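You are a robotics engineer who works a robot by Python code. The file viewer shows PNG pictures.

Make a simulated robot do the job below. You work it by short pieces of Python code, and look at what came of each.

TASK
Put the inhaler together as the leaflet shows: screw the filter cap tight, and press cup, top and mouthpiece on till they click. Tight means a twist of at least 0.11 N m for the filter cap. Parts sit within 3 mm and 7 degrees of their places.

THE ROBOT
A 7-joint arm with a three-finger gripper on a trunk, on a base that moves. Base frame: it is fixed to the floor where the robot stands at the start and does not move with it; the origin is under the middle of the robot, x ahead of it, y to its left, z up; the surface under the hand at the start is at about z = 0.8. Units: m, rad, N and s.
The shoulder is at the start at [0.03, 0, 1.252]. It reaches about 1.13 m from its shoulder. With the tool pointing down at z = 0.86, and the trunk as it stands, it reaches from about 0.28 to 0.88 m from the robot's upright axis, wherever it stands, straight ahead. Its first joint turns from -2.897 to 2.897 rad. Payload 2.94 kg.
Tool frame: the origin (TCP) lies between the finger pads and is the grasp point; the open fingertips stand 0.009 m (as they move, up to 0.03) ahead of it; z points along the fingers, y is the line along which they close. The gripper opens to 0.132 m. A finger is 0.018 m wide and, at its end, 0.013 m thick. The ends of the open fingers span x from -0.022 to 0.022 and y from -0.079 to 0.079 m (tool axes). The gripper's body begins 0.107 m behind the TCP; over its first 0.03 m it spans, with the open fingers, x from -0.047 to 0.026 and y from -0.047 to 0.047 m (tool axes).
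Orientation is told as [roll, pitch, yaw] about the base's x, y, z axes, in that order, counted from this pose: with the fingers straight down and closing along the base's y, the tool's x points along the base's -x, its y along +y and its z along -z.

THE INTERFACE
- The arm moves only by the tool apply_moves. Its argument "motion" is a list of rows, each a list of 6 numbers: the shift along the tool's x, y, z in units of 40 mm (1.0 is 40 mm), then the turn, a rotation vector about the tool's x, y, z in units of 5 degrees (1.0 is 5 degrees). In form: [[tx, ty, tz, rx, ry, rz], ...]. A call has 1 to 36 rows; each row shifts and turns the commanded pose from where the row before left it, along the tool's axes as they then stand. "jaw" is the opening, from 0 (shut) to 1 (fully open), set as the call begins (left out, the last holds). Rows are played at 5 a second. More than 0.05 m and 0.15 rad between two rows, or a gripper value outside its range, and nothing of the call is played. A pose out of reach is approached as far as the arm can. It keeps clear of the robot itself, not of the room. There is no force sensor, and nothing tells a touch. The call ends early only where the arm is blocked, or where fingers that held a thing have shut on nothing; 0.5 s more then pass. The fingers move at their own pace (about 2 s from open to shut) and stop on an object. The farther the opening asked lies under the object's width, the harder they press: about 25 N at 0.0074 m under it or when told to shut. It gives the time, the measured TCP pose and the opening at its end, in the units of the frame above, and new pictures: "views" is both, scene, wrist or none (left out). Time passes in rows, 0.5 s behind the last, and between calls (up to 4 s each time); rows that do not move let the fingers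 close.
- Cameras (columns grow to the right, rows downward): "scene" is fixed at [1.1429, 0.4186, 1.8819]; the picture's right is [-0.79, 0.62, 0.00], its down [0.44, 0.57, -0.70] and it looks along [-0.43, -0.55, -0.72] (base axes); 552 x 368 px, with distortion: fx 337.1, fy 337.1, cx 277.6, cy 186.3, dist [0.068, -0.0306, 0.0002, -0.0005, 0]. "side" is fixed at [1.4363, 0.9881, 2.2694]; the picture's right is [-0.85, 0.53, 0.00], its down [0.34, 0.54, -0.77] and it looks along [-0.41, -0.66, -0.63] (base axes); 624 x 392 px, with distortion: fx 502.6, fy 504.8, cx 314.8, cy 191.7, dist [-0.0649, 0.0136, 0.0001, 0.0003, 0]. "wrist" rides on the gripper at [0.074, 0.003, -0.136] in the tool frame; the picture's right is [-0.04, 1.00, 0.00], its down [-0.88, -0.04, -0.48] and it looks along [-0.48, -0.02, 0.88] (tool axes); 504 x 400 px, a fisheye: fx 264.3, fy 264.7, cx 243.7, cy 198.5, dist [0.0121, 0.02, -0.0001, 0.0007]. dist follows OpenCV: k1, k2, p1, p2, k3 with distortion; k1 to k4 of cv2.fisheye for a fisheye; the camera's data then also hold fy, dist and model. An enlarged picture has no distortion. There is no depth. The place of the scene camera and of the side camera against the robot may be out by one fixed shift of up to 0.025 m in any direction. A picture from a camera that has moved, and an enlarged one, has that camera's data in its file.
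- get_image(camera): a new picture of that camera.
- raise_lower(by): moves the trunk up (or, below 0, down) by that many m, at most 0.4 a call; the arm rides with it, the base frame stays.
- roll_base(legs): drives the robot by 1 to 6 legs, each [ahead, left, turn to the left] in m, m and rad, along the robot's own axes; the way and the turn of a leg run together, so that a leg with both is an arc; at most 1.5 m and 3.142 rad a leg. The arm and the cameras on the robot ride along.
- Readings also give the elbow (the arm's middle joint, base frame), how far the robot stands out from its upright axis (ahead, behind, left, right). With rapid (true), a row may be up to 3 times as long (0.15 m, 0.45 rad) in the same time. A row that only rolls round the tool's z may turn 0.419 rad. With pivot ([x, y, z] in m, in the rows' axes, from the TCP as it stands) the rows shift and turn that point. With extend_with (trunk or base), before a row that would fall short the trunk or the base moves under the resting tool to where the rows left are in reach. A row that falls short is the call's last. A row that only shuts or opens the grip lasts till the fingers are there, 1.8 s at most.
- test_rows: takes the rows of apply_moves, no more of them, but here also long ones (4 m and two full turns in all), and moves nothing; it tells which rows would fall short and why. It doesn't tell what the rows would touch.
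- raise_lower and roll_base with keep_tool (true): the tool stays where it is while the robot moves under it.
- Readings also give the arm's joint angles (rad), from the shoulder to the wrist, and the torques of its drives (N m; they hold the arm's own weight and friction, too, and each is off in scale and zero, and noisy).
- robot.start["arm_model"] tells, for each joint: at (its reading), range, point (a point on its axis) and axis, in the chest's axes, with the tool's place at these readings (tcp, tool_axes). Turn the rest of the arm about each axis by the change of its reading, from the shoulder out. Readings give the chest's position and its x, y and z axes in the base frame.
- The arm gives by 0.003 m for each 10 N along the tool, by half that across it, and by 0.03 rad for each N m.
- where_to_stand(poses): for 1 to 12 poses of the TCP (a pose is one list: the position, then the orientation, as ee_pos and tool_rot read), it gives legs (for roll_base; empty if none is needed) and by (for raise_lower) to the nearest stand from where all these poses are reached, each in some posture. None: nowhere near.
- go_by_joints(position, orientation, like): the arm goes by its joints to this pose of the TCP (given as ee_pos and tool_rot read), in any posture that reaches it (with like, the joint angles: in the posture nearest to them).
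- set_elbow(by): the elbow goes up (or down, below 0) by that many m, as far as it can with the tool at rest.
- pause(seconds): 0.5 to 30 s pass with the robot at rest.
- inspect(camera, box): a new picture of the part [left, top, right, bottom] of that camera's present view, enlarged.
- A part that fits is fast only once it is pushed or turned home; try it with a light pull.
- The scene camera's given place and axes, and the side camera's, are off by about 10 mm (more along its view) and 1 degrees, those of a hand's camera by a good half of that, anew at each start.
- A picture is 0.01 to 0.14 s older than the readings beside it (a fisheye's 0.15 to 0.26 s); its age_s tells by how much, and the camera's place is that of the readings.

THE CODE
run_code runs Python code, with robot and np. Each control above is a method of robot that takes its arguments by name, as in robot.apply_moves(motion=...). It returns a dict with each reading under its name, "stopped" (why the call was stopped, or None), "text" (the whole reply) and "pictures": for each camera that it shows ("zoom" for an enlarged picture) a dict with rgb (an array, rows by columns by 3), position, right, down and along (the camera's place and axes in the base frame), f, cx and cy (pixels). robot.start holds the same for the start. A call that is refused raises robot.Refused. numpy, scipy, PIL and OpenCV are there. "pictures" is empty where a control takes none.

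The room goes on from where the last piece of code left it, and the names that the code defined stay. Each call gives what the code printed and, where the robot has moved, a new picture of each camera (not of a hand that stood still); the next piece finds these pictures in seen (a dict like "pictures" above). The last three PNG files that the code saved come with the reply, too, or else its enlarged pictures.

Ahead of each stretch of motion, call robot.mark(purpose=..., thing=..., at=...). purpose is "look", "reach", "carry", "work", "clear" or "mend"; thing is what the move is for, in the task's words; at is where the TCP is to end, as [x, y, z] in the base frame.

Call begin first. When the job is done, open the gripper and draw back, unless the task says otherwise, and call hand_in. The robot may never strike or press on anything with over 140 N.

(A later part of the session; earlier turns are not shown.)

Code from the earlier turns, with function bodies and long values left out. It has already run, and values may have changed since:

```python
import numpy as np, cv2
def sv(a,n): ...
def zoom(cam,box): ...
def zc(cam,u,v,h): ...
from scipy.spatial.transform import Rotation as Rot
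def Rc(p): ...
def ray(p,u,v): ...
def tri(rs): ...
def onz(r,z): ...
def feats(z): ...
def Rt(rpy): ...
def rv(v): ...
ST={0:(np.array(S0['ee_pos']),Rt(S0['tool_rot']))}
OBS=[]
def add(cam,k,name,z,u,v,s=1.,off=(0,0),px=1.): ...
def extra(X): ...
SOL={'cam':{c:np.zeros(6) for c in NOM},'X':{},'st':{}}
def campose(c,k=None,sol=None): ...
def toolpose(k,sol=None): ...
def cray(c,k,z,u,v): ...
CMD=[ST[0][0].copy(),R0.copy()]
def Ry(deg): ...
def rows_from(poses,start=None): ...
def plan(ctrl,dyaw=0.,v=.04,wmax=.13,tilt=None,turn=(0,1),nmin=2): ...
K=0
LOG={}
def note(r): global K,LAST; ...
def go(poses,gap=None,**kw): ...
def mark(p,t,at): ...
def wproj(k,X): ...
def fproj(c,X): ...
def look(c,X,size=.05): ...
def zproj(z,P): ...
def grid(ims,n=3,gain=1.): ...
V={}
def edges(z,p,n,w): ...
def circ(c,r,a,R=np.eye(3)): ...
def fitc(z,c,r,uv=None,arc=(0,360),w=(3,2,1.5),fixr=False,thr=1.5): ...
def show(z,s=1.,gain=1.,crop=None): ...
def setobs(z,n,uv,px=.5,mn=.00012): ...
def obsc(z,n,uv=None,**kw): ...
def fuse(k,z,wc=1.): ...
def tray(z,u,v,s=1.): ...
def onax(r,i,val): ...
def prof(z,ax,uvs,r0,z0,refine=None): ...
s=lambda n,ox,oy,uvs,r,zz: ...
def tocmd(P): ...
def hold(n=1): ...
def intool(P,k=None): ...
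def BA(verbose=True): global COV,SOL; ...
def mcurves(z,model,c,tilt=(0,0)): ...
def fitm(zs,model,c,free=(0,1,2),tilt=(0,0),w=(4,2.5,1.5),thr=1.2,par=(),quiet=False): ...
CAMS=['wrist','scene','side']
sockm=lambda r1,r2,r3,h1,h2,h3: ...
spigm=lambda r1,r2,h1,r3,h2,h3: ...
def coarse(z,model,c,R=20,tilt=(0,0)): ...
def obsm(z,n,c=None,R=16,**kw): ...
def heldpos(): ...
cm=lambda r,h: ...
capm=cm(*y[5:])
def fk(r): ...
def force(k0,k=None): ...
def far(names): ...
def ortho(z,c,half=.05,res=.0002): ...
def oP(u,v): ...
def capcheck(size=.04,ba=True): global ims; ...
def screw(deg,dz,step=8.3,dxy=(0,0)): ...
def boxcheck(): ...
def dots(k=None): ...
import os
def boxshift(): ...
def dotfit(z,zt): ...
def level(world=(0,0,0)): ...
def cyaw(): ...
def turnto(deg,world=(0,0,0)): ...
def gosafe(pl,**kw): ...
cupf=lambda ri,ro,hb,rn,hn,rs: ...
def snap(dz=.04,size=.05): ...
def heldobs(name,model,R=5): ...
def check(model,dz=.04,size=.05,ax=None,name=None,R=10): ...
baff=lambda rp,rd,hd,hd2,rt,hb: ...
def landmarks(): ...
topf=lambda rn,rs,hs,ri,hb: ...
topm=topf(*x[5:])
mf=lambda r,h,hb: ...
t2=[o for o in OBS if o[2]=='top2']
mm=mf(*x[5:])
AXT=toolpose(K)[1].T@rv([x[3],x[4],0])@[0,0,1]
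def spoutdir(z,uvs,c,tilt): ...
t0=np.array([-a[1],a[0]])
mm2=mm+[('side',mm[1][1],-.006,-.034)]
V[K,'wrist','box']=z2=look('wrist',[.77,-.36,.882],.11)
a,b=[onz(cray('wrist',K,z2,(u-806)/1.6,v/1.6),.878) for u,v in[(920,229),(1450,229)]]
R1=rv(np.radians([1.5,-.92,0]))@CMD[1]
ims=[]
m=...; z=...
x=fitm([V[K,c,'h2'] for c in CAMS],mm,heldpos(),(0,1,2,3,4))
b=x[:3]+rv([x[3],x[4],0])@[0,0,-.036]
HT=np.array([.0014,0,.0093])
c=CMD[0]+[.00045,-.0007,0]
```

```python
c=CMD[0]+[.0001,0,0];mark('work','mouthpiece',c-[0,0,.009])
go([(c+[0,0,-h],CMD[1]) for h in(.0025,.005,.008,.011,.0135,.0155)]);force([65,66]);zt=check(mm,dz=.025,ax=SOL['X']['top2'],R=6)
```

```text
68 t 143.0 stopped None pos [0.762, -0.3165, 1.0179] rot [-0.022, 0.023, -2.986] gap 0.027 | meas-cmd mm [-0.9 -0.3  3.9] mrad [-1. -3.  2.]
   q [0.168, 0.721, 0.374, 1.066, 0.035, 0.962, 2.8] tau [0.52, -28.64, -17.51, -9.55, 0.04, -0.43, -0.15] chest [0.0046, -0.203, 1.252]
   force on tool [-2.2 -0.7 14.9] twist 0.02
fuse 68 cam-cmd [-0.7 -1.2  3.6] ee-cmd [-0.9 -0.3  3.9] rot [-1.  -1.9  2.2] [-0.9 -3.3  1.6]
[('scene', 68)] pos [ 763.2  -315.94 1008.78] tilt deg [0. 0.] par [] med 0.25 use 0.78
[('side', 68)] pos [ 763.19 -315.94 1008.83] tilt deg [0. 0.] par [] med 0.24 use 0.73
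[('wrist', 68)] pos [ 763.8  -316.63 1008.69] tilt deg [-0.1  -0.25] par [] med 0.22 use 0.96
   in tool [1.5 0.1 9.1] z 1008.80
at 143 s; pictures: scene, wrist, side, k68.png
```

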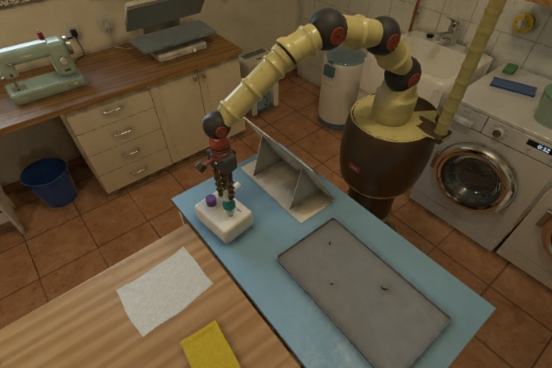

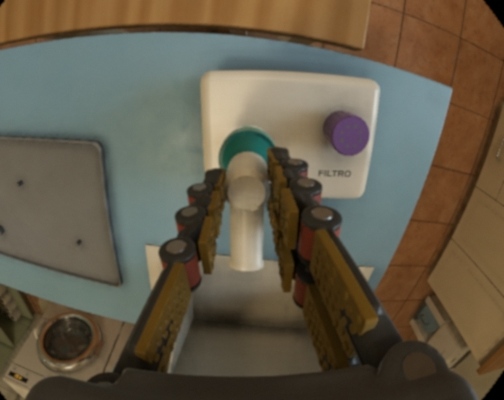

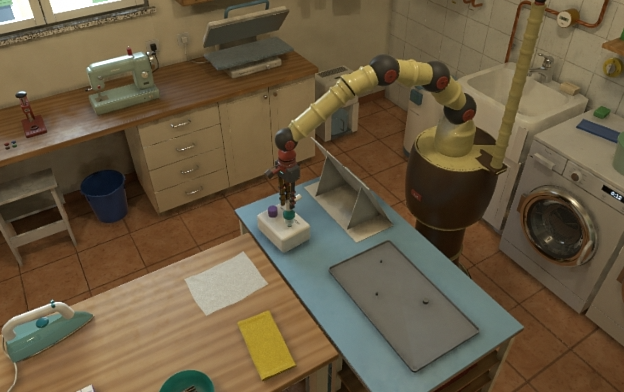

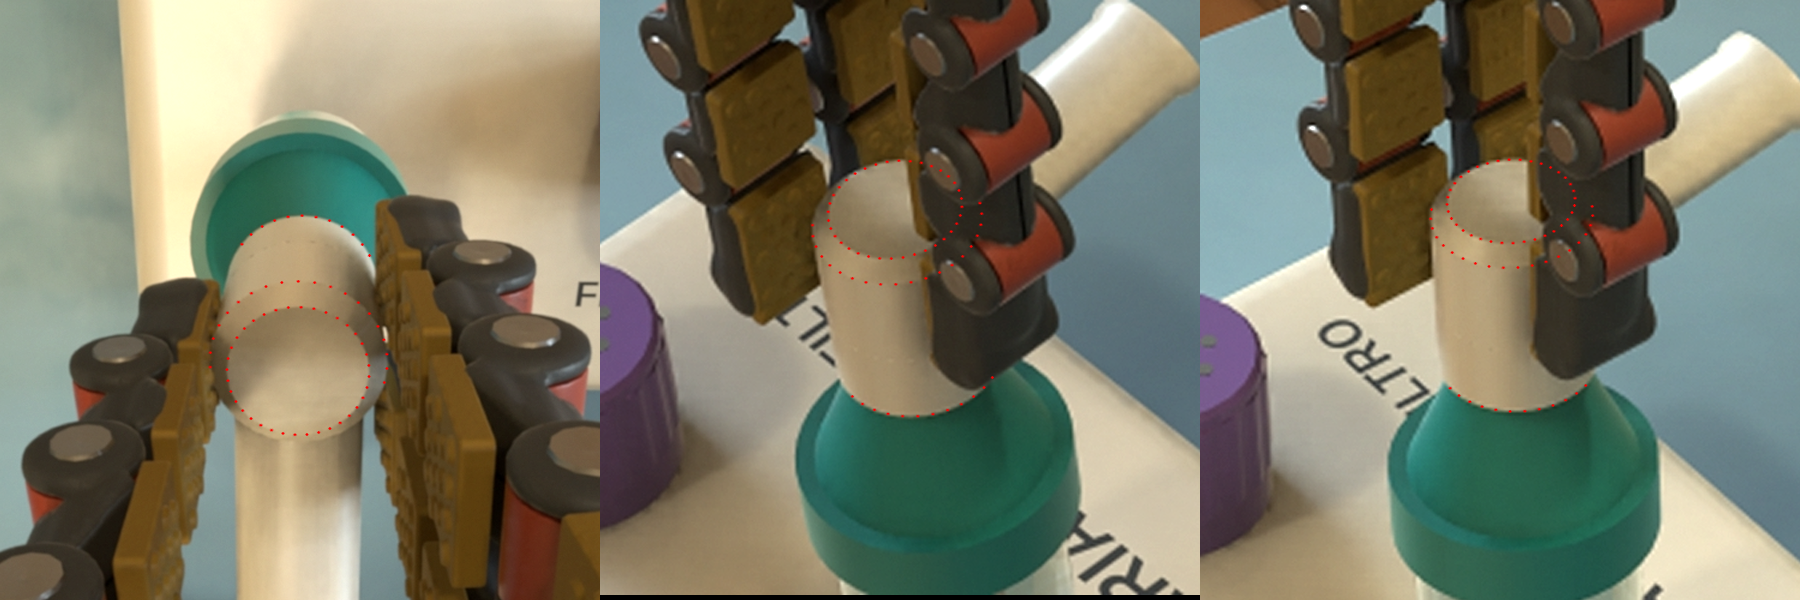

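```python
c=CMD[0].copy();mark('work','mouthpiece',ST[K][0])
go([(c+[0,0,h],CMD[1]) for h in(.004,.0075,.0096)]);force([65,66]);zt=check(mm,dz=.025,ax=SOL['X']['top2'],R=6)
```

```text
69 t 143.9 stopped None pos [0.7619, -0.3165, 1.018] rot [-0.022, 0.02, -2.988] gap 0.027 | meas-cmd mm [-1.  -0.3 -5.6] mrad [-1. -0. -0.]
   q [0.168, 0.709, 0.377, 1.077, 0.035, 0.96, 2.798] tau [1.41, -42.7, -27.27, -14.29, -0.01, 0.37, -0.24] chest [0.0094, -0.2021, 1.2507]
   force on tool [ 1.6 -0.5 -4.3] twist -0.05
fuse 69 cam-cmd [-0.7 -1.1 -4.8] ee-cmd [-1.  -0.3 -5.6] rot [ 0.2 -0.4  1.7] [-1.4 -0.3 -0.4]
[('scene', 69)] pos [ 763.05 -315.94 1008.89] tilt deg [0. 0.] par [] med 0.23 use 0.74
[('side', 69)] pos [ 763.07 -315.94 1008.98] tilt deg [0. 0.] par [] med 0.19 use 0.76
[('wrist', 69)] pos [ 763.73 -316.6  1009.47] tilt deg [-0.1  -0.12] par [] med 0.21 use 0.97
   in tool [1.5 0.1 9. ] z 1008.94
at 144 s; pictures: scene, wrist, side, k69.png
```

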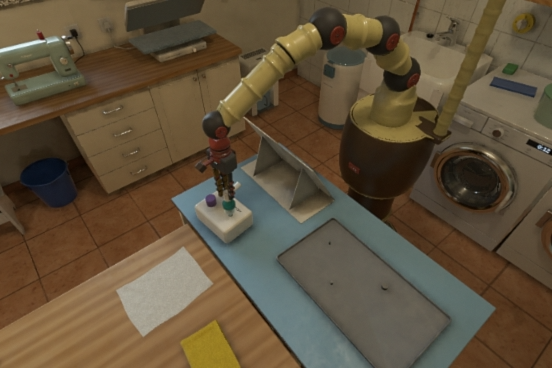

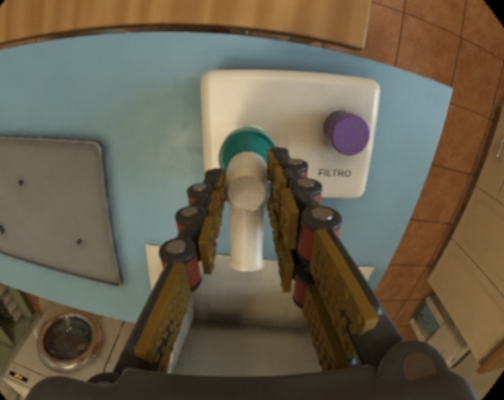

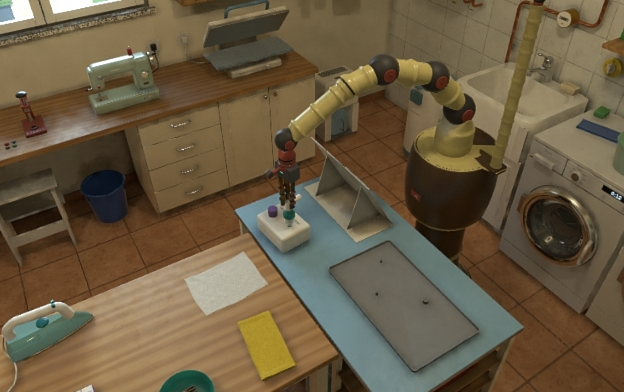

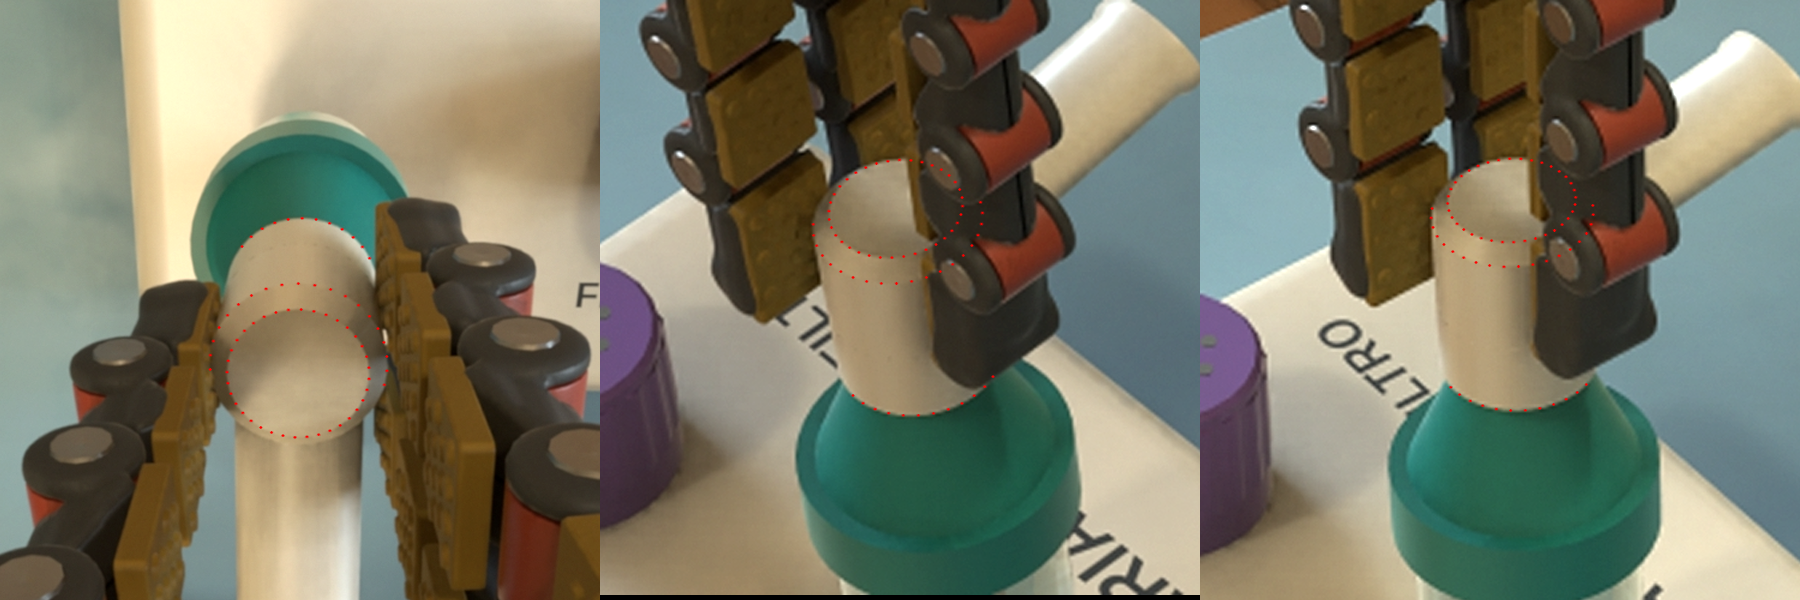

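```python
tg=CMD[0]+[-.035,.01,.15];mark('clear','mouthpiece',tg)
go(hold(),gap=.042)
gosafe(plan([CMD[0]+[0,0,.08],tg]),gap=.132)
ims=[];Pm=np.r_[SOL['X']['top2'][:2],1.0089]
for c in CAMS:
    V[K,c,'fin']=z=look(c,[.765,-.345,.94],.105);ims.append(show(z,1.25 if c=='wrist' else 1.7,1.15,315))
fuse(K,V[K,'wrist','fin'],0)
for c in CAMS[1:]:
    z=look(c,Pm-[0,0,.05],.06);fitm([z],mm2,Pm,(0,2,3,4));fitm([z],topm[2:],SOL['X']['top2'],(0,2))
    z=look(c,SOL['X']['cap2'],.04);fitm([z],capm,SOL['X']['cap2'],(0,2))
V[K,'wrist','sp']=z=look('wrist',Pm+[-.02,0,0],.05);x=fitm([z],mm[:2],coarse(z,mm[:2],Pm),(0,1));ims.append(show(z,1.25))
sv(grid(ims),'fin.png')
```

```text
70 t 145.0 stopped None pos [0.7614, -0.3175, 1.0205] rot [-0.026, 0.017, -2.987] gap 0.042 | meas-cmd mm [-1.5 -1.3 -3.1] mrad [2. 3. 1.]
   q [0.169, 0.712, 0.374, 1.073, 0.035, 0.967, 2.798] tau [1.22, -39.73, -24.59, -13.2, -0.18, -0.09, -0.19] chest [0.0087, -0.2025, 1.2504]
71 t 146.8 stopped None pos [0.7282, -0.3054, 1.1712] rot [-0.027, 0.021, -2.978] gap 0.1318 | meas-cmd mm [ 0.3  0.8 -2.4] mrad [ 4. -1. 10.]
   q [0.164, 0.501, 0.319, 1.162, 0.035, 1.145, 2.801] tau [1.02, -34.79, -24.26, -14.33, -0.13, 0.07, -0.25] chest [0.0075, -0.2023, 1.2508]
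fuse 71 cam-cmd [-0.2 -0.7 -2.5] ee-cmd [ 0.3  0.8 -2.4] rot [ 3.   1.6 10.2] [ 3.7 -0.5  9.7]
[('scene', 71)] pos [ 763.29 -315.94 1010.19] tilt deg [0.05 0.22] par [] med 0.23 use 0.86
[('scene', 71)] pos [ 763.12 -315.94  987.46] tilt deg [0. 0.] par [] med 0.24 use 0.96
[('scene', 71)] pos [ 789.21 -408.03  916.94] tilt deg [0. 0.] par [] med 0.25 use 0.88
[('side', 71)] pos [ 763.38 -315.94 1010.09] tilt deg [0.19 0.33] par [] med 0.06 use 0.88
[('side', 71)] pos [ 763.23 -315.94  987.31] tilt deg [0. 0.] par [] med 0.00 use 0.97
[('side', 71)] pos [ 789.1  -408.03  916.77] tilt deg [0. 0.] par [] med 0.25 use 0.94
[('wrist', 71)] pos [ 764.54 -315.32 1008.9 ] tilt deg [0. 0.] par [] med 0.01 use 0.95
at 147 s; pictures: scene, wrist, side, fin.png
```

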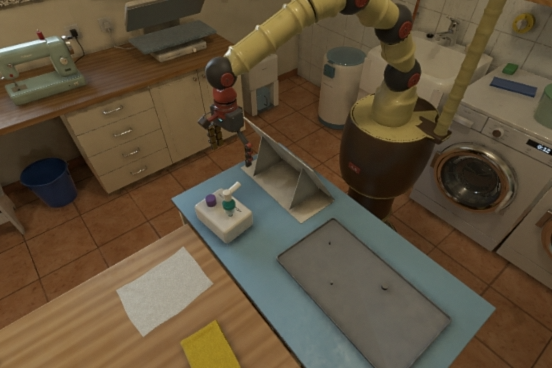

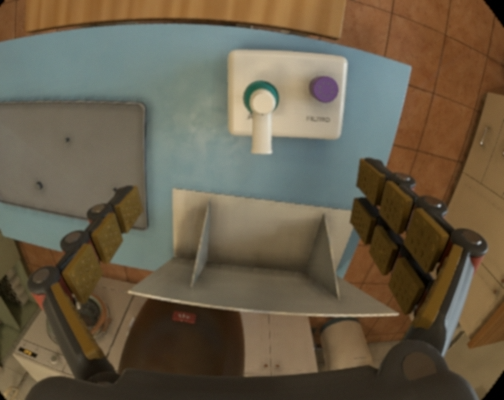

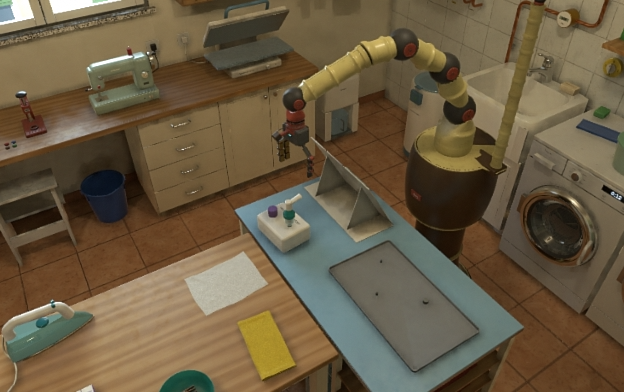

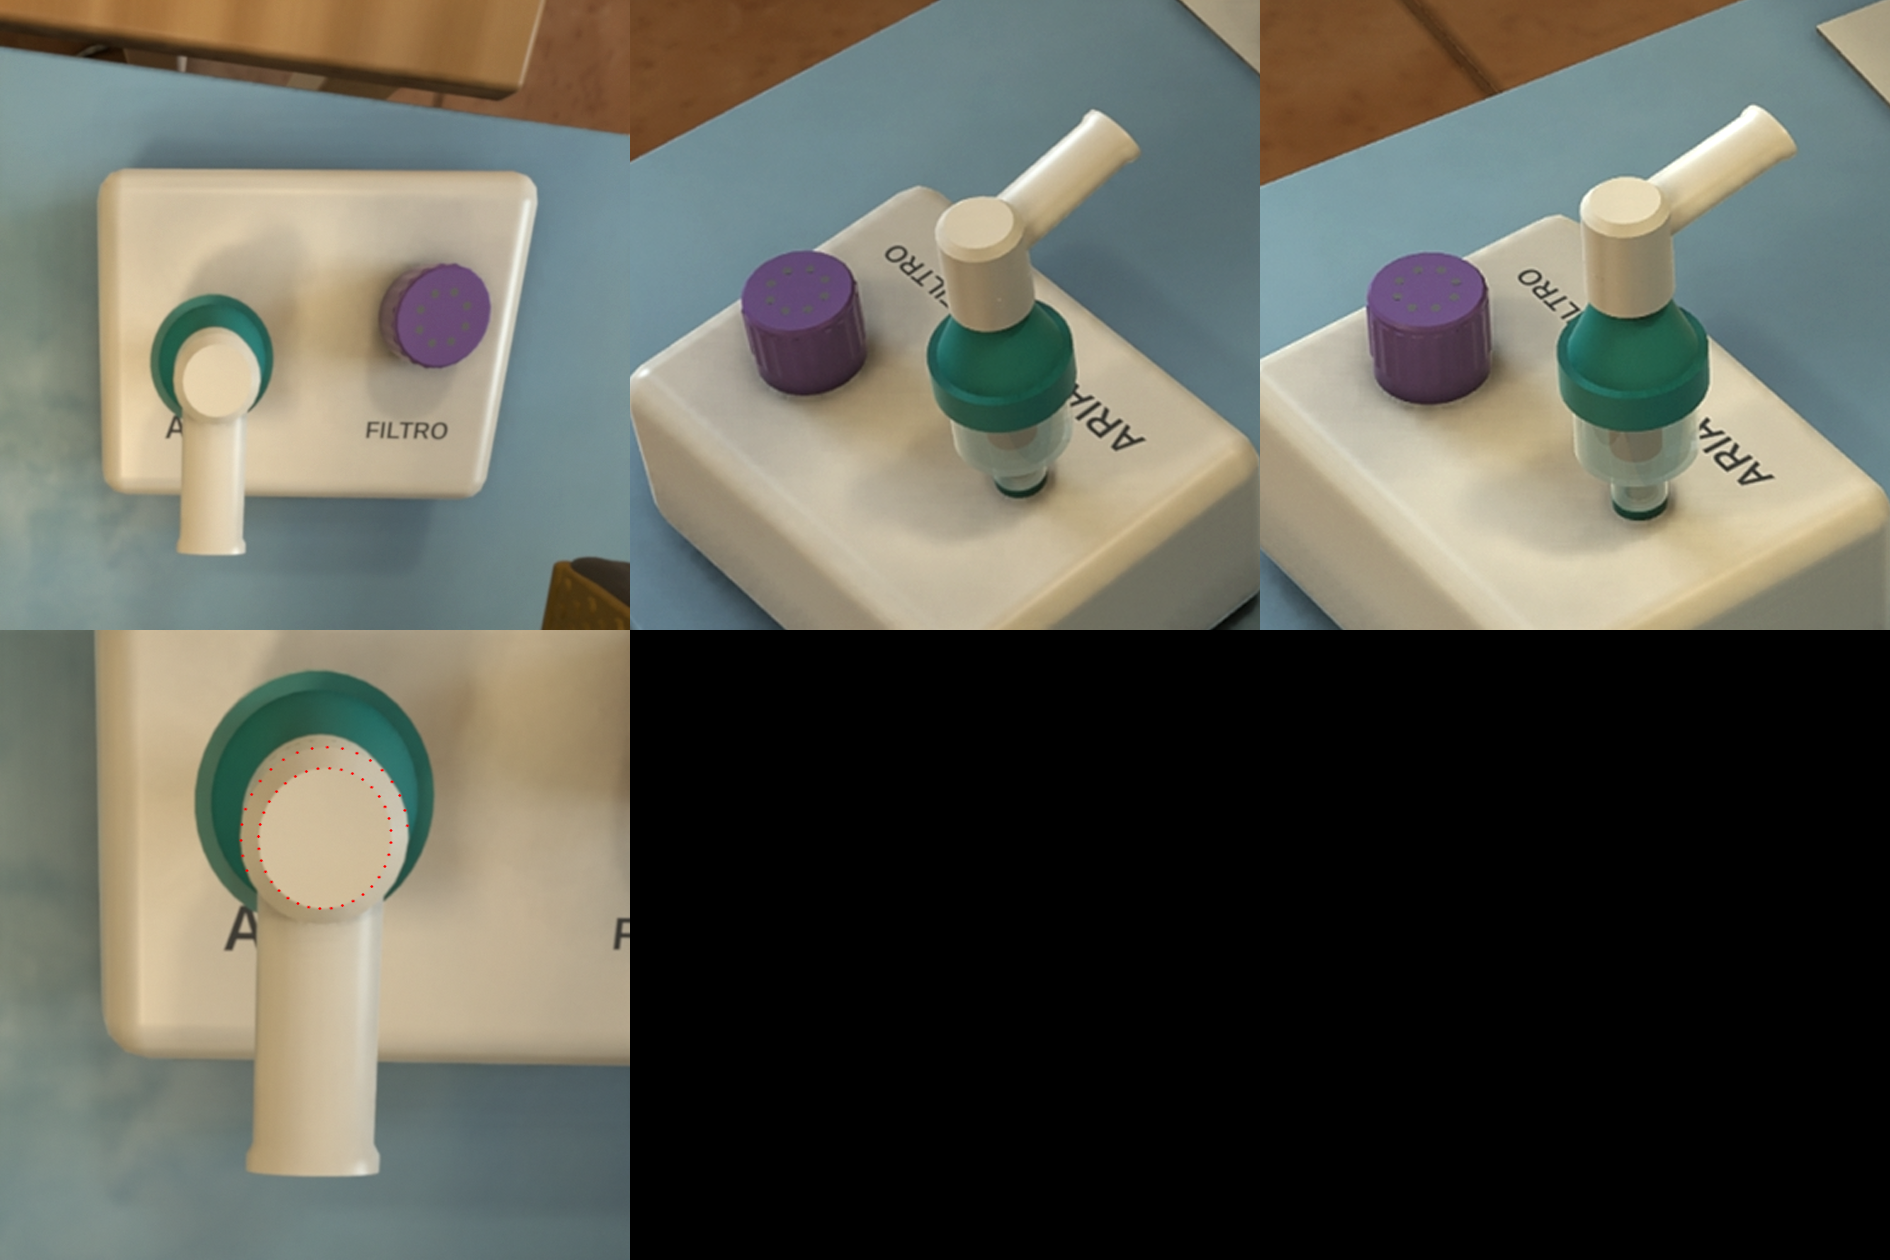

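```python
def rect(z,c,half=.035,n=440):
    t,R=campose(z['cam'],z['k']);d=c-t;d/=np.linalg.norm(d);r=np.cross(d,[0,0,1]);r/=np.linalg.norm(r);dn=np.cross(d,r);g=np.linspace(-half,half,n);xx,yy=np.meshgrid(g,g)
    uv=zproj(z,c+xx.reshape(-1,1)*r+yy.reshape(-1,1)*dn).reshape(n,n,2).astype(np.float32);im=cv2.remap(z['rgb'],uv[...,0],uv[...,1],cv2.INTER_CUBIC).copy();im[::40,::4]=[255,0,0];im[::4,::40]=[255,0,0];return im
ims=[]
for c in CAMS[1:]:
    V[71,c,'held']=look(c,Pm-[0,0,.025],.05)
    for k in(67,68,69,71):
        z=V[k,c,'held'];fitm([z],[((-100,100),topm[2][1],topm[2][2])]+topm[3:],SOL['X']['top2'],(0,1))
        if k>67: fitm([z],mm2,np.r_[Pm[:2],1.0095],(0,1,3,4))
        ims.append(rect(z,Pm-[0,0,.035],.045))
sv(grid(ims,4,1.15),'cmp.png')
```

```text
[('scene', 67)] pos [ 763.25 -315.54  987.37] tilt deg [0. 0.] par [] med 0.22 use 0.75
[('scene', 68)] pos [ 763.37 -315.59  987.37] tilt deg [0. 0.] par [] med 0.24 use 0.88
[('scene', 68)] pos [ 763.49 -315.37 1009.5 ] tilt deg [ 0.18 -0.15] par [] med 0.25 use 0.74
[('scene', 69)] pos [ 763.22 -315.64  987.37] tilt deg [0. 0.] par [] med 0.24 use 0.91
[('scene', 69)] pos [ 763.31 -315.46 1009.5 ] tilt deg [0.17 0.01] par [] med 0.23 use 0.72
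[('scene', 71)] pos [ 763.27 -315.68  987.37] tilt deg [0. 0.] par [] med 0.00 use 0.89
[('scene', 71)] pos [ 763.14 -316.3  1009.5 ] tilt deg [0.25 0.17] par [] med 0.19 use 0.89
[('side', 67)] pos [ 763.23 -315.68  987.37] tilt deg [0. 0.] par [] med 0.24 use 0.77
[('side', 68)] pos [ 763.33 -315.72  987.37] tilt deg [0. 0.] par [] med 0.23 use 0.94
[('side', 68)] pos [ 763.53 -315.24 1009.5 ] tilt deg [-0.09 -0.11] par [] med 0.13 use 0.74
[('side', 69)] pos [ 763.13 -315.76  987.37] tilt deg [0. 0.] par [] med 0.24 use 0.95
[('side', 69)] pos [ 763.34 -315.46 1009.5 ] tilt deg [0.17 0.12] par [] med 0.19 use 0.74
[('side', 71)] pos [ 763.22 -315.8   987.37] tilt deg [0. 0.] par [] med 0.02 use 0.92
[('side', 71)] pos [ 763.05 -316.48 1009.5 ] tilt deg [0.24 0.38] par [] med 0.20 use 0.87
at 147 s; pictures: cmp.png
```

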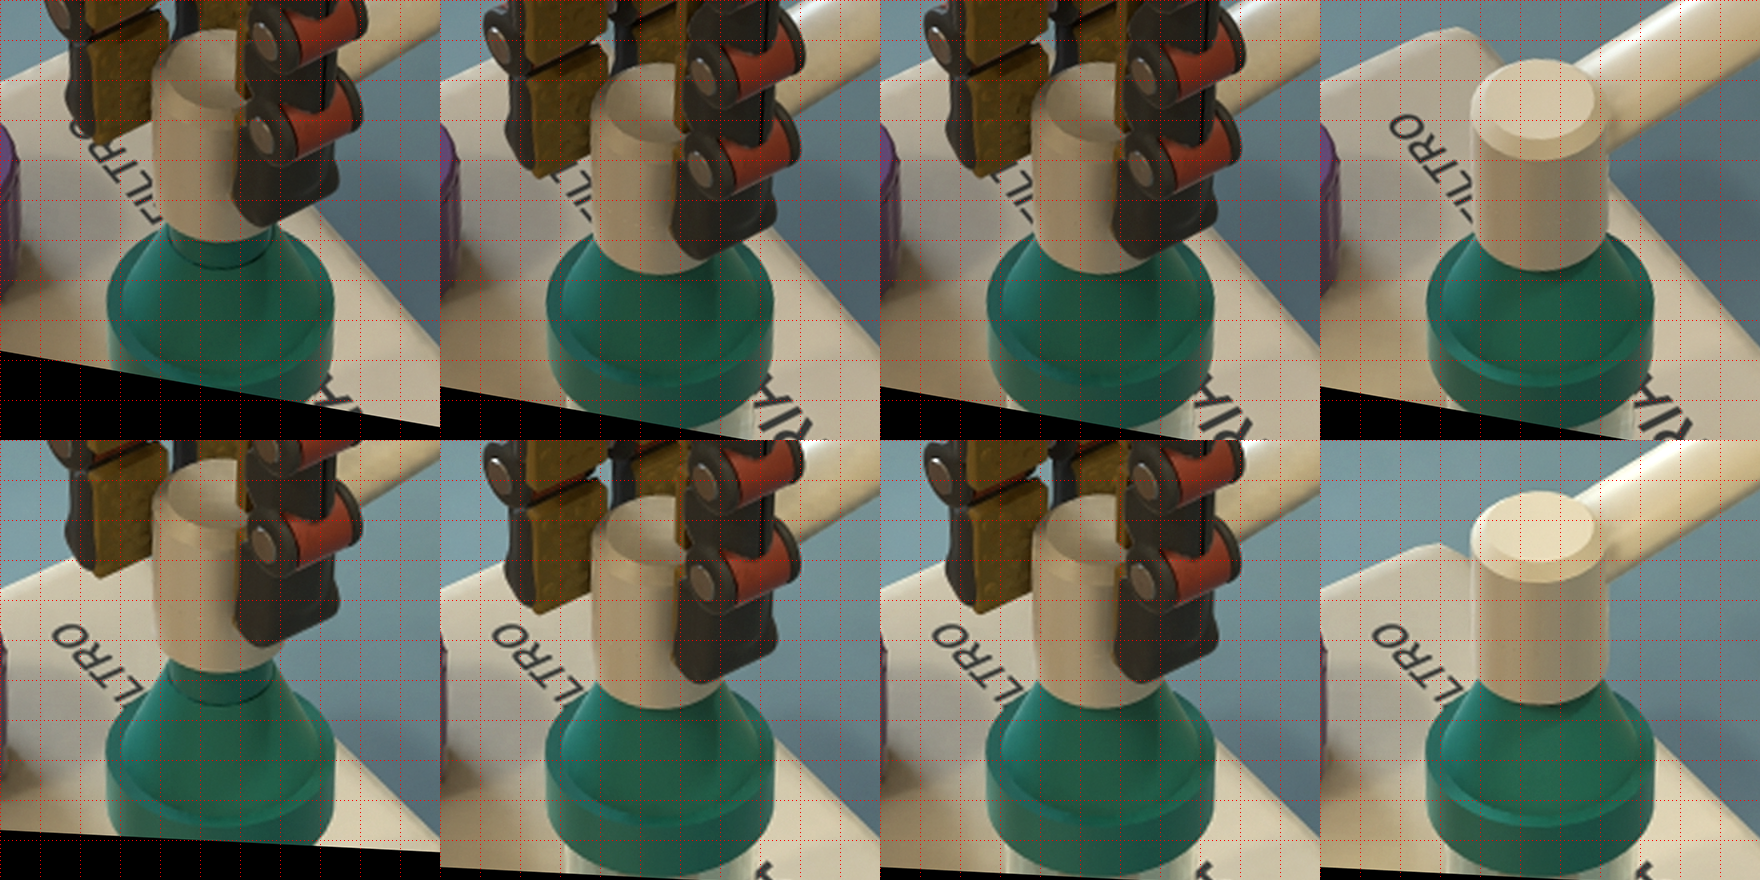

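```python
mt_=[((-80,80),topm[2][1],topm[2][2]),((-80,80),topm[3][1],topm[3][2])]
V[71,'wrist','held']=look('wrist',Pm-[0,0,.025],.035);ims=[]
for k in(66,67,68,69,71):
    z=V[k,'wrist','held'];m=mt_+([topm[4]] if k<71 else []);x=fitm([z],m,coarse(z,m,SOL['X']['top2'],14),(0,1),quiet=True)
    d=SOL['st'].setdefault(k,np.zeros(6));d[:3]-=x[:3]-SOL['X']['top2'];ov=z['ov']
    z0={66:1.0271,67:1.0186}.get(k,1.0095)
    xw=fitm([z],mm,coarse(z,mm,np.r_[Pm[:2],z0],10),(0,1,3,4));rs=[cray('wrist',k,z,*zproj(z,xw[:3])[0])];z['ov']+=ov;ims.append(show(z,1.2,1.1,300))
    for c in CAMS[1:]:
        z=V[k,c,'held'];x=fitm([z],mm2,np.r_[Pm[:2],z0],(0,1),xw[3:5],quiet=True);rs.append(cray(c,k,z,*zproj(z,x[:3])[0]))
    P,e=tri(rs);print('==',k,((P-SOL['X']['top2'])*1e3).round(2),(np.array(e)*1e3).round(2),intool(P,k))
sv(grid(ims[2:]),'cmp2.png')
```

```text
[('wrist', 66)] pos [ 762.97 -315.07 1027.1 ] tilt deg [-0.13 -0.03] par [] med 0.25 use 0.98
== 66 [-0.85  0.86 39.67] [0.51 0.27 0.24] [ 0.0011 -0.      0.0087]
[('wrist', 67)] pos [ 763.04 -315.84 1018.6 ] tilt deg [-0.22 -0.19] par [] med 0.26 use 0.99
== 67 [-0.26  0.1  31.2 ] [0.07 0.01 0.07] [0.0017 0.0001 0.0084]
[('wrist', 68)] pos [ 763.5  -315.88 1009.5 ] tilt deg [-0.08 -0.14] par [] med 0.27 use 0.98
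== 68 [-0.02  0.04 21.48] [0.01 0.02 0.01] [0.0016 0.0001 0.0089]
[('wrist', 69)] pos [ 763.3  -315.87 1009.5 ] tilt deg [-0.08 -0.13] par [] med 0.24 use 0.97
== 69 [-0.14  0.06 21.64] [0.01 0.02 0.01] [0.0013 0.0001 0.0094]
[('wrist', 71)] pos [ 763.48 -316.04 1009.5 ] tilt deg [0.07 0.34] par [] med 0.25 use 0.96
== 71 [ 0.19 -0.01 22.61] [0.14 0.08 0.08] [0.0314 0.0192 0.1614]
at 147 s; pictures: cmp2.png
```

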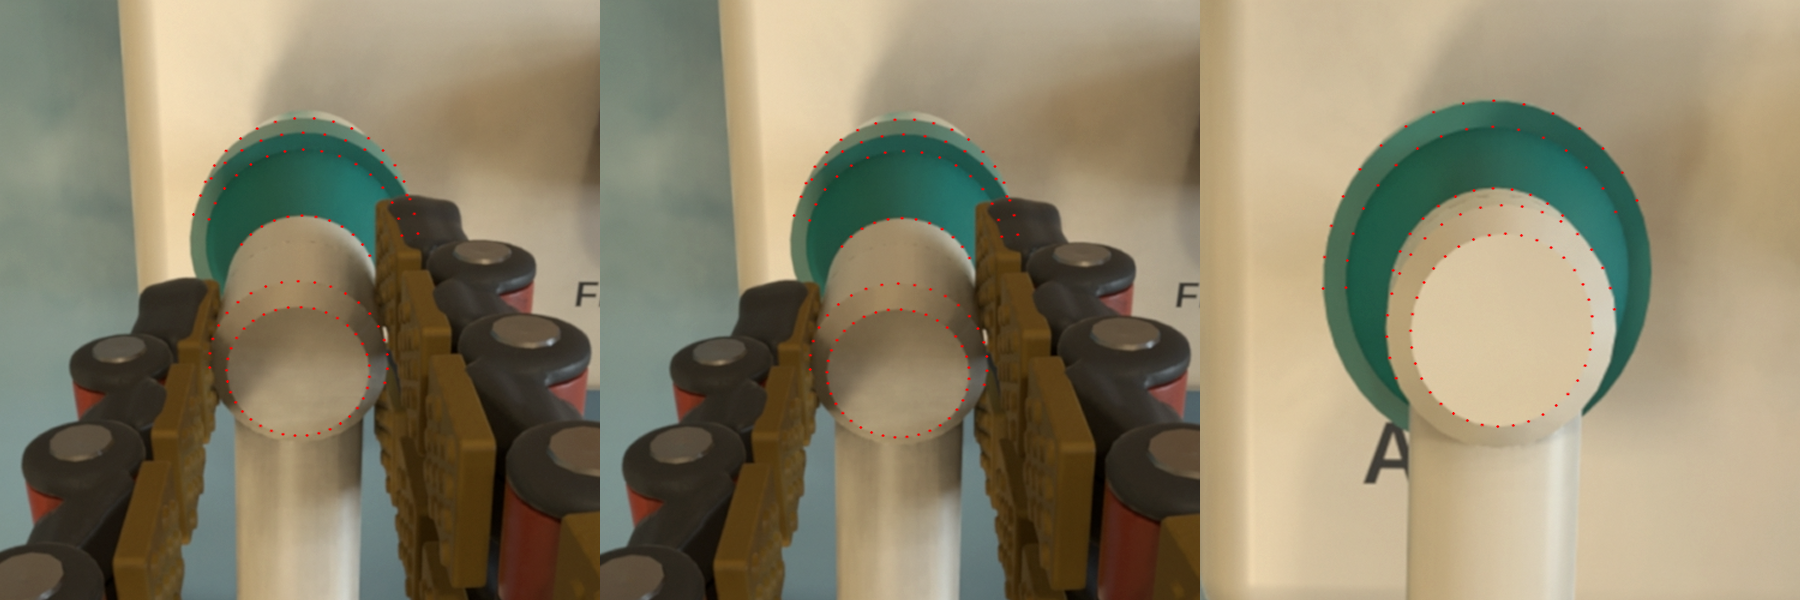

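```python
def mouthpos(z0=1.0095,name=None):
    for c in CAMS: V[K,c,'held']=look(c,Pm-[0,0,.025],.05 if c!='wrist' or ST[K][0][2]<1.06 else .035)
    fuse(K,V[K,'wrist','held'],0);k=K
    z=V[k,'wrist','held'];m=mt_+([topm[4]] if ST[K][0][2]<1.06 else []);x=fitm([z],m,coarse(z,m,SOL['X']['top2'],18),(0,1),quiet=True)
    d=SOL['st'].setdefault(k,np.zeros(6));d[:3]-=x[:3]-SOL['X']['top2'];ov=z['ov']
    xw=fitm([z],mm,coarse(z,mm,np.r_[Pm[:2],z0],10),(0,1,3,4),quiet=True);rs=[cray('wrist',k,z,*zproj(z,xw[:3])[0])];z['ov']+=ov;ims=[show(z,1.2,1.1,300)];tz=[]
    for c in CAMS[1:]:
        z=V[k,c,'held'];tz.append(fitm([z],[((-100,100),topm[2][1],topm[2][2])]+topm[3:],SOL['X']['top2'],(0,2),quiet=True)[:3]);x=fitm([z],mm2,coarse(z,mm2,np.r_[Pm[:2],z0],6),(0,1),xw[3:5],quiet=True);rs.append(cray(c,k,z,*zproj(z,x[:3])[0]));ims.append(show(z,1.6,1.1,300))
    P,e=tri(rs);print('== mouthpiece over top',((P-SOL['X']['top2'])*1e3).round(2),'res',(np.array(e)*1e3).round(2),'tilt',np.degrees(xw[3:5]).round(2),'in tool',(intool(P,k)*1e3).round(2),'top',((np.mean(tz,0)-SOL['X']['top2'])*1e3).round(2))
    sv(grid(ims),f'k{K}.png');return P
tg=LOG[70]['cmd'][0]-[0,0,.0015];mark('mend','mouthpiece',tg)
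gosafe(plan([tg+[0,0,.08],tg+[0,0,.03],tg],v=.03),gap=.044);P=mouthpos(1.010)
```

```text
72 t 148.8 stopped None pos [0.7613, -0.314, 1.0191] rot [-0.024, 0.015, -2.983] gap 0.0439 | meas-cmd mm [-1.6  2.2 -3. ] mrad [-0.  5.  5.]
   q [0.168, 0.712, 0.375, 1.073, 0.037, 0.967, 2.794] tau [1.54, -38.25, -24.9, -13.61, -0.24, -0.04, -0.21] chest [0.0082, -0.2018, 1.2503]
fuse 72 cam-cmd [-1.7 -0.8 -2.5] ee-cmd [-1.6  2.2 -3. ] rot [1.6 2.8 4. ] [-0.2  4.9  4.7]
== mouthpiece over top [ 0.13  0.07 22.63] res [0.14 0.03 0.11] tilt [-0.1   0.17] in tool [2.43 0.81 9.39] top [-0.08  0.   -0.19]
at 149 s; pictures: scene, wrist, side, k72.png
```

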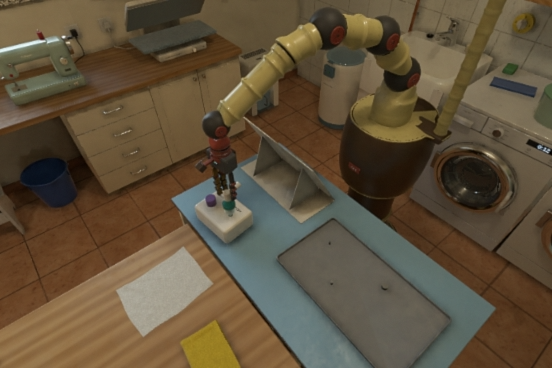

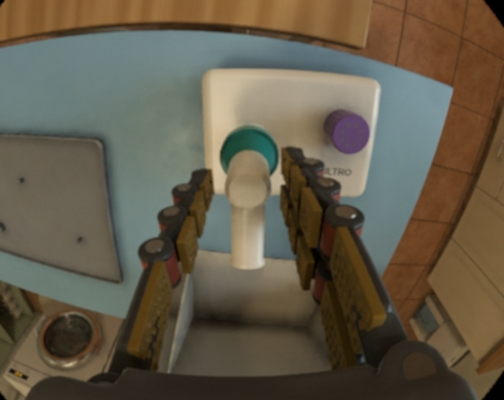

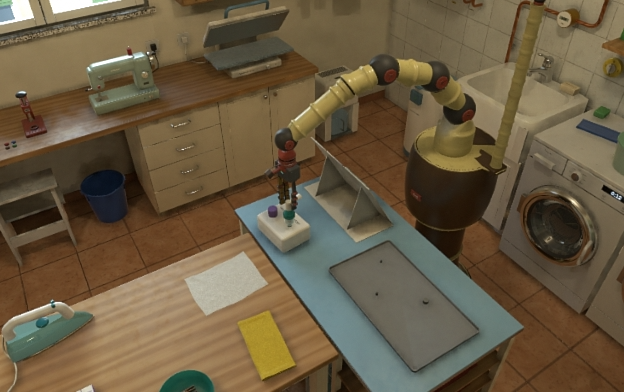

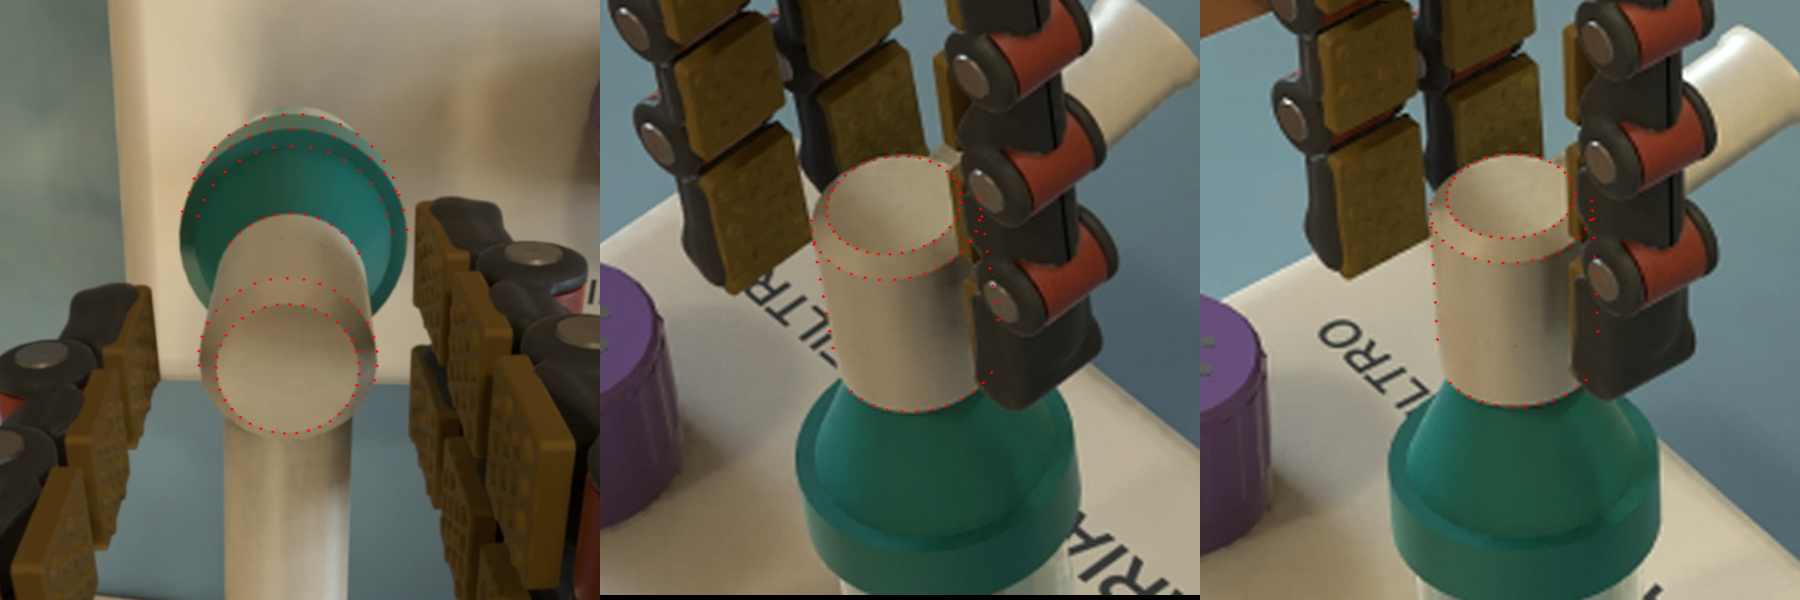

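```python
go([(CMD[0]+CMD[1]@[.0015,.0006,0],CMD[1])]*4,gap=.018);force([70,72]);mouthpos(1.010);os.remove(f'k{K}.png');kn=K
c=CMD[0].copy();mark('work','mouthpiece',c-[0,0,.004])
go([(c-[0,0,h],CMD[1]) for h in(.002,.004)]);force([70,72]);mouthpos();os.remove(f'k{K}.png')
go([(c-[0,0,h],CMD[1]) for h in(.007,.010,.012,.0135)]);force([70,72]);mouthpos(1.0088)
```

```text
73 t 149.7 stopped None pos [0.7633, -0.3174, 1.0201] rot [-0.024, 0.015, -2.983] gap 0.0275 | meas-cmd mm [-1.1 -0.8 -2. ] mrad [-0.  5.  5.]
   q [0.168, 0.719, 0.372, 1.065, 0.037, 0.972, 2.796] tau [0.91, -39.7, -24.74, -13.85, -0.18, -0.04, -0.12] chest [0.0082, -0.2019, 1.2502]
   force on tool [ 0.1 -0.2 -0.7] twist 0.06
fuse 73 cam-cmd [-3.2 -1.3 -3.6] ee-cmd [-1.1 -0.8 -2. ] rot [1.  4.8 7. ] [-0.2  4.9  4.7]
== mouthpiece over top [ 0.01 -0.03 22.58] res [0.01 0.04 0.04] tilt [-0.02 -0.02] in tool [0.46 0.11 9.36] top [-0.09  0.   -0.22]
74 t 150.3 stopped None pos [0.7634, -0.3174, 1.02] rot [-0.027, 0.016, -2.984] gap 0.0275 | meas-cmd mm [-1.  -0.8  1.9] mrad [3. 4. 4.]
   q [0.168, 0.723, 0.372, 1.063, 0.037, 0.972, 2.796] tau [0.04, -35.5, -22.34, -12.38, -0.09, -0.38, -0.14] chest [0.0074, -0.2025, 1.2514]
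   force on tool [-1.5 -0.8  5. ] twist 0.02
fuse 74 cam-cmd [-3.1 -1.   0.3] ee-cmd [-1.  -0.8  1.9] rot [1.5 3.8 6.8] [2.9 4.4 3.7]
== mouthpiece over top [ 0.1  -0.12 22.52] res [0.08 0.07 0.04] tilt [ 0.07 -0.14] in tool [0.6  0.1  9.34] top [-0.01  0.   -0.25]
75 t 151.3 stopped None pos [0.7636, -0.3169, 1.0184] rot [-0.025, 0.018, -2.983] gap 0.0275 | meas-cmd mm [-0.8 -0.3  9.8] mrad [1. 2. 5.]
   q [0.168, 0.737, 0.368, 1.049, 0.037, 0.977, 2.796] tau [0.87, -26.28, -15.54, -9.19, -0.4, -1.79, -0.15] chest [0.0035, -0.2014, 1.2517]
   force on tool [-6.6  1.2 19.6] twist 0.02
fuse 75 cam-cmd [-0.7 -0.9  8.8] ee-cmd [-0.8 -0.3  9.8] rot [1.6 3.4 5.2] [1.3 2.1 4.7]
== mouthpiece over top [ 0.28 -0.07 21.62] res [0.06 0.03 0.03] tilt [ 0.02 -0.08] in tool [0.74 0.15 8.95] top [ 0.08  0.   -0.23]
at 151 s; pictures: scene, wrist, side, k75.png
```

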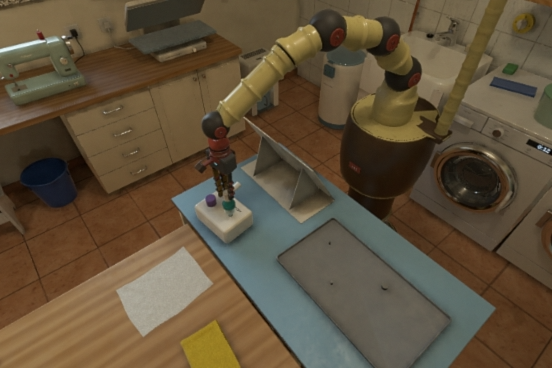

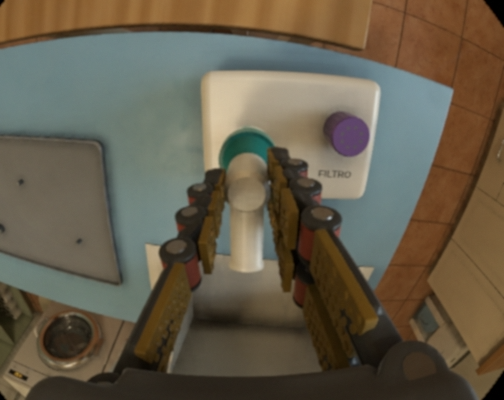

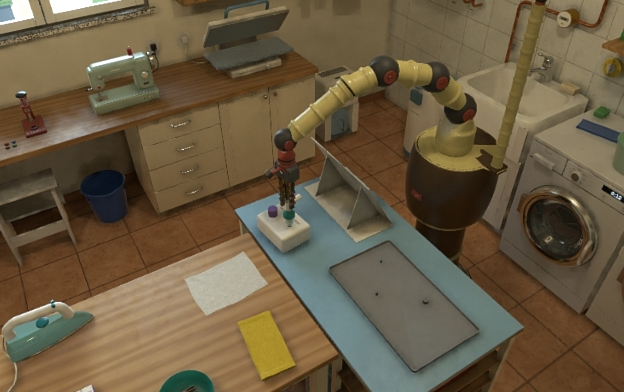

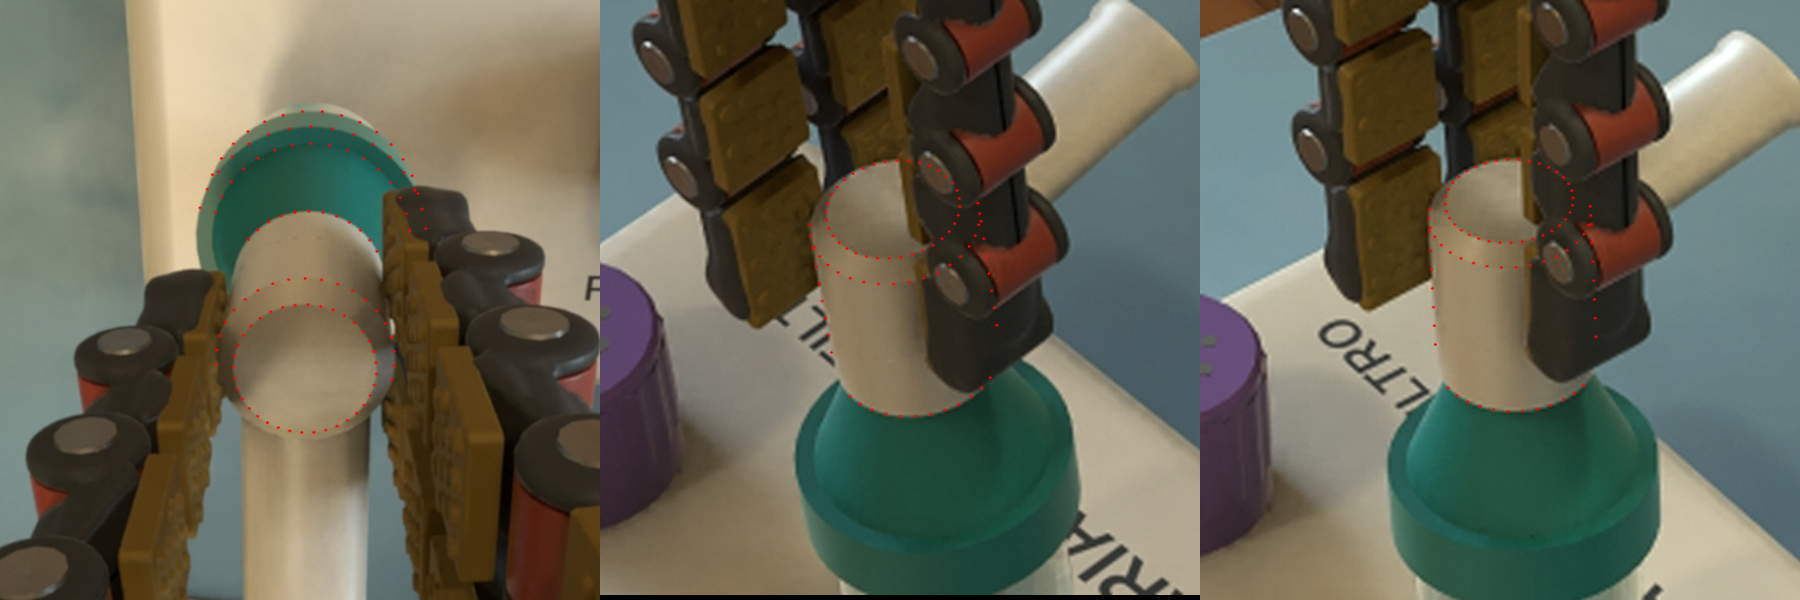

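```python
c=CMD[0].copy();mark('work','mouthpiece',ST[K][0])
go([(c+[0,0,h],CMD[1]) for h in(.005,.0095,.012,.0132,.0132,.0132)]);force([70,72]);mouthpos(1.0088)
```

```text
76 t 153.1 stopped None pos [0.7635, -0.317, 1.0185] rot [-0.027, 0.015, -2.983] gap 0.0275 | meas-cmd mm [-0.9 -0.4 -3.3] mrad [3. 5. 5.]
   q [0.169, 0.719, 0.374, 1.066, 0.037, 0.97, 2.794] tau [1.2, -43.76, -27.5, -14.8, -0.22, -0.11, -0.16] chest [0.0091, -0.2024, 1.2518]
   force on tool [ 0.2  0.1 -5.4] twist 0.03
fuse 76 cam-cmd [-2.3 -0.2 -3.2] ee-cmd [-0.9 -0.4 -3.3] rot [2.7 5.4 5.1] [2.8 5.4 4.7]
== mouthpiece over top [ 0.17 -0.27 21.64] res [0.02 0.05 0.03] tilt [0.3  0.04] in tool [0.41 0.2  9.56] top [-0.01  0.   -0.16]
at 153 s; pictures: scene, wrist, side, k76.png
```

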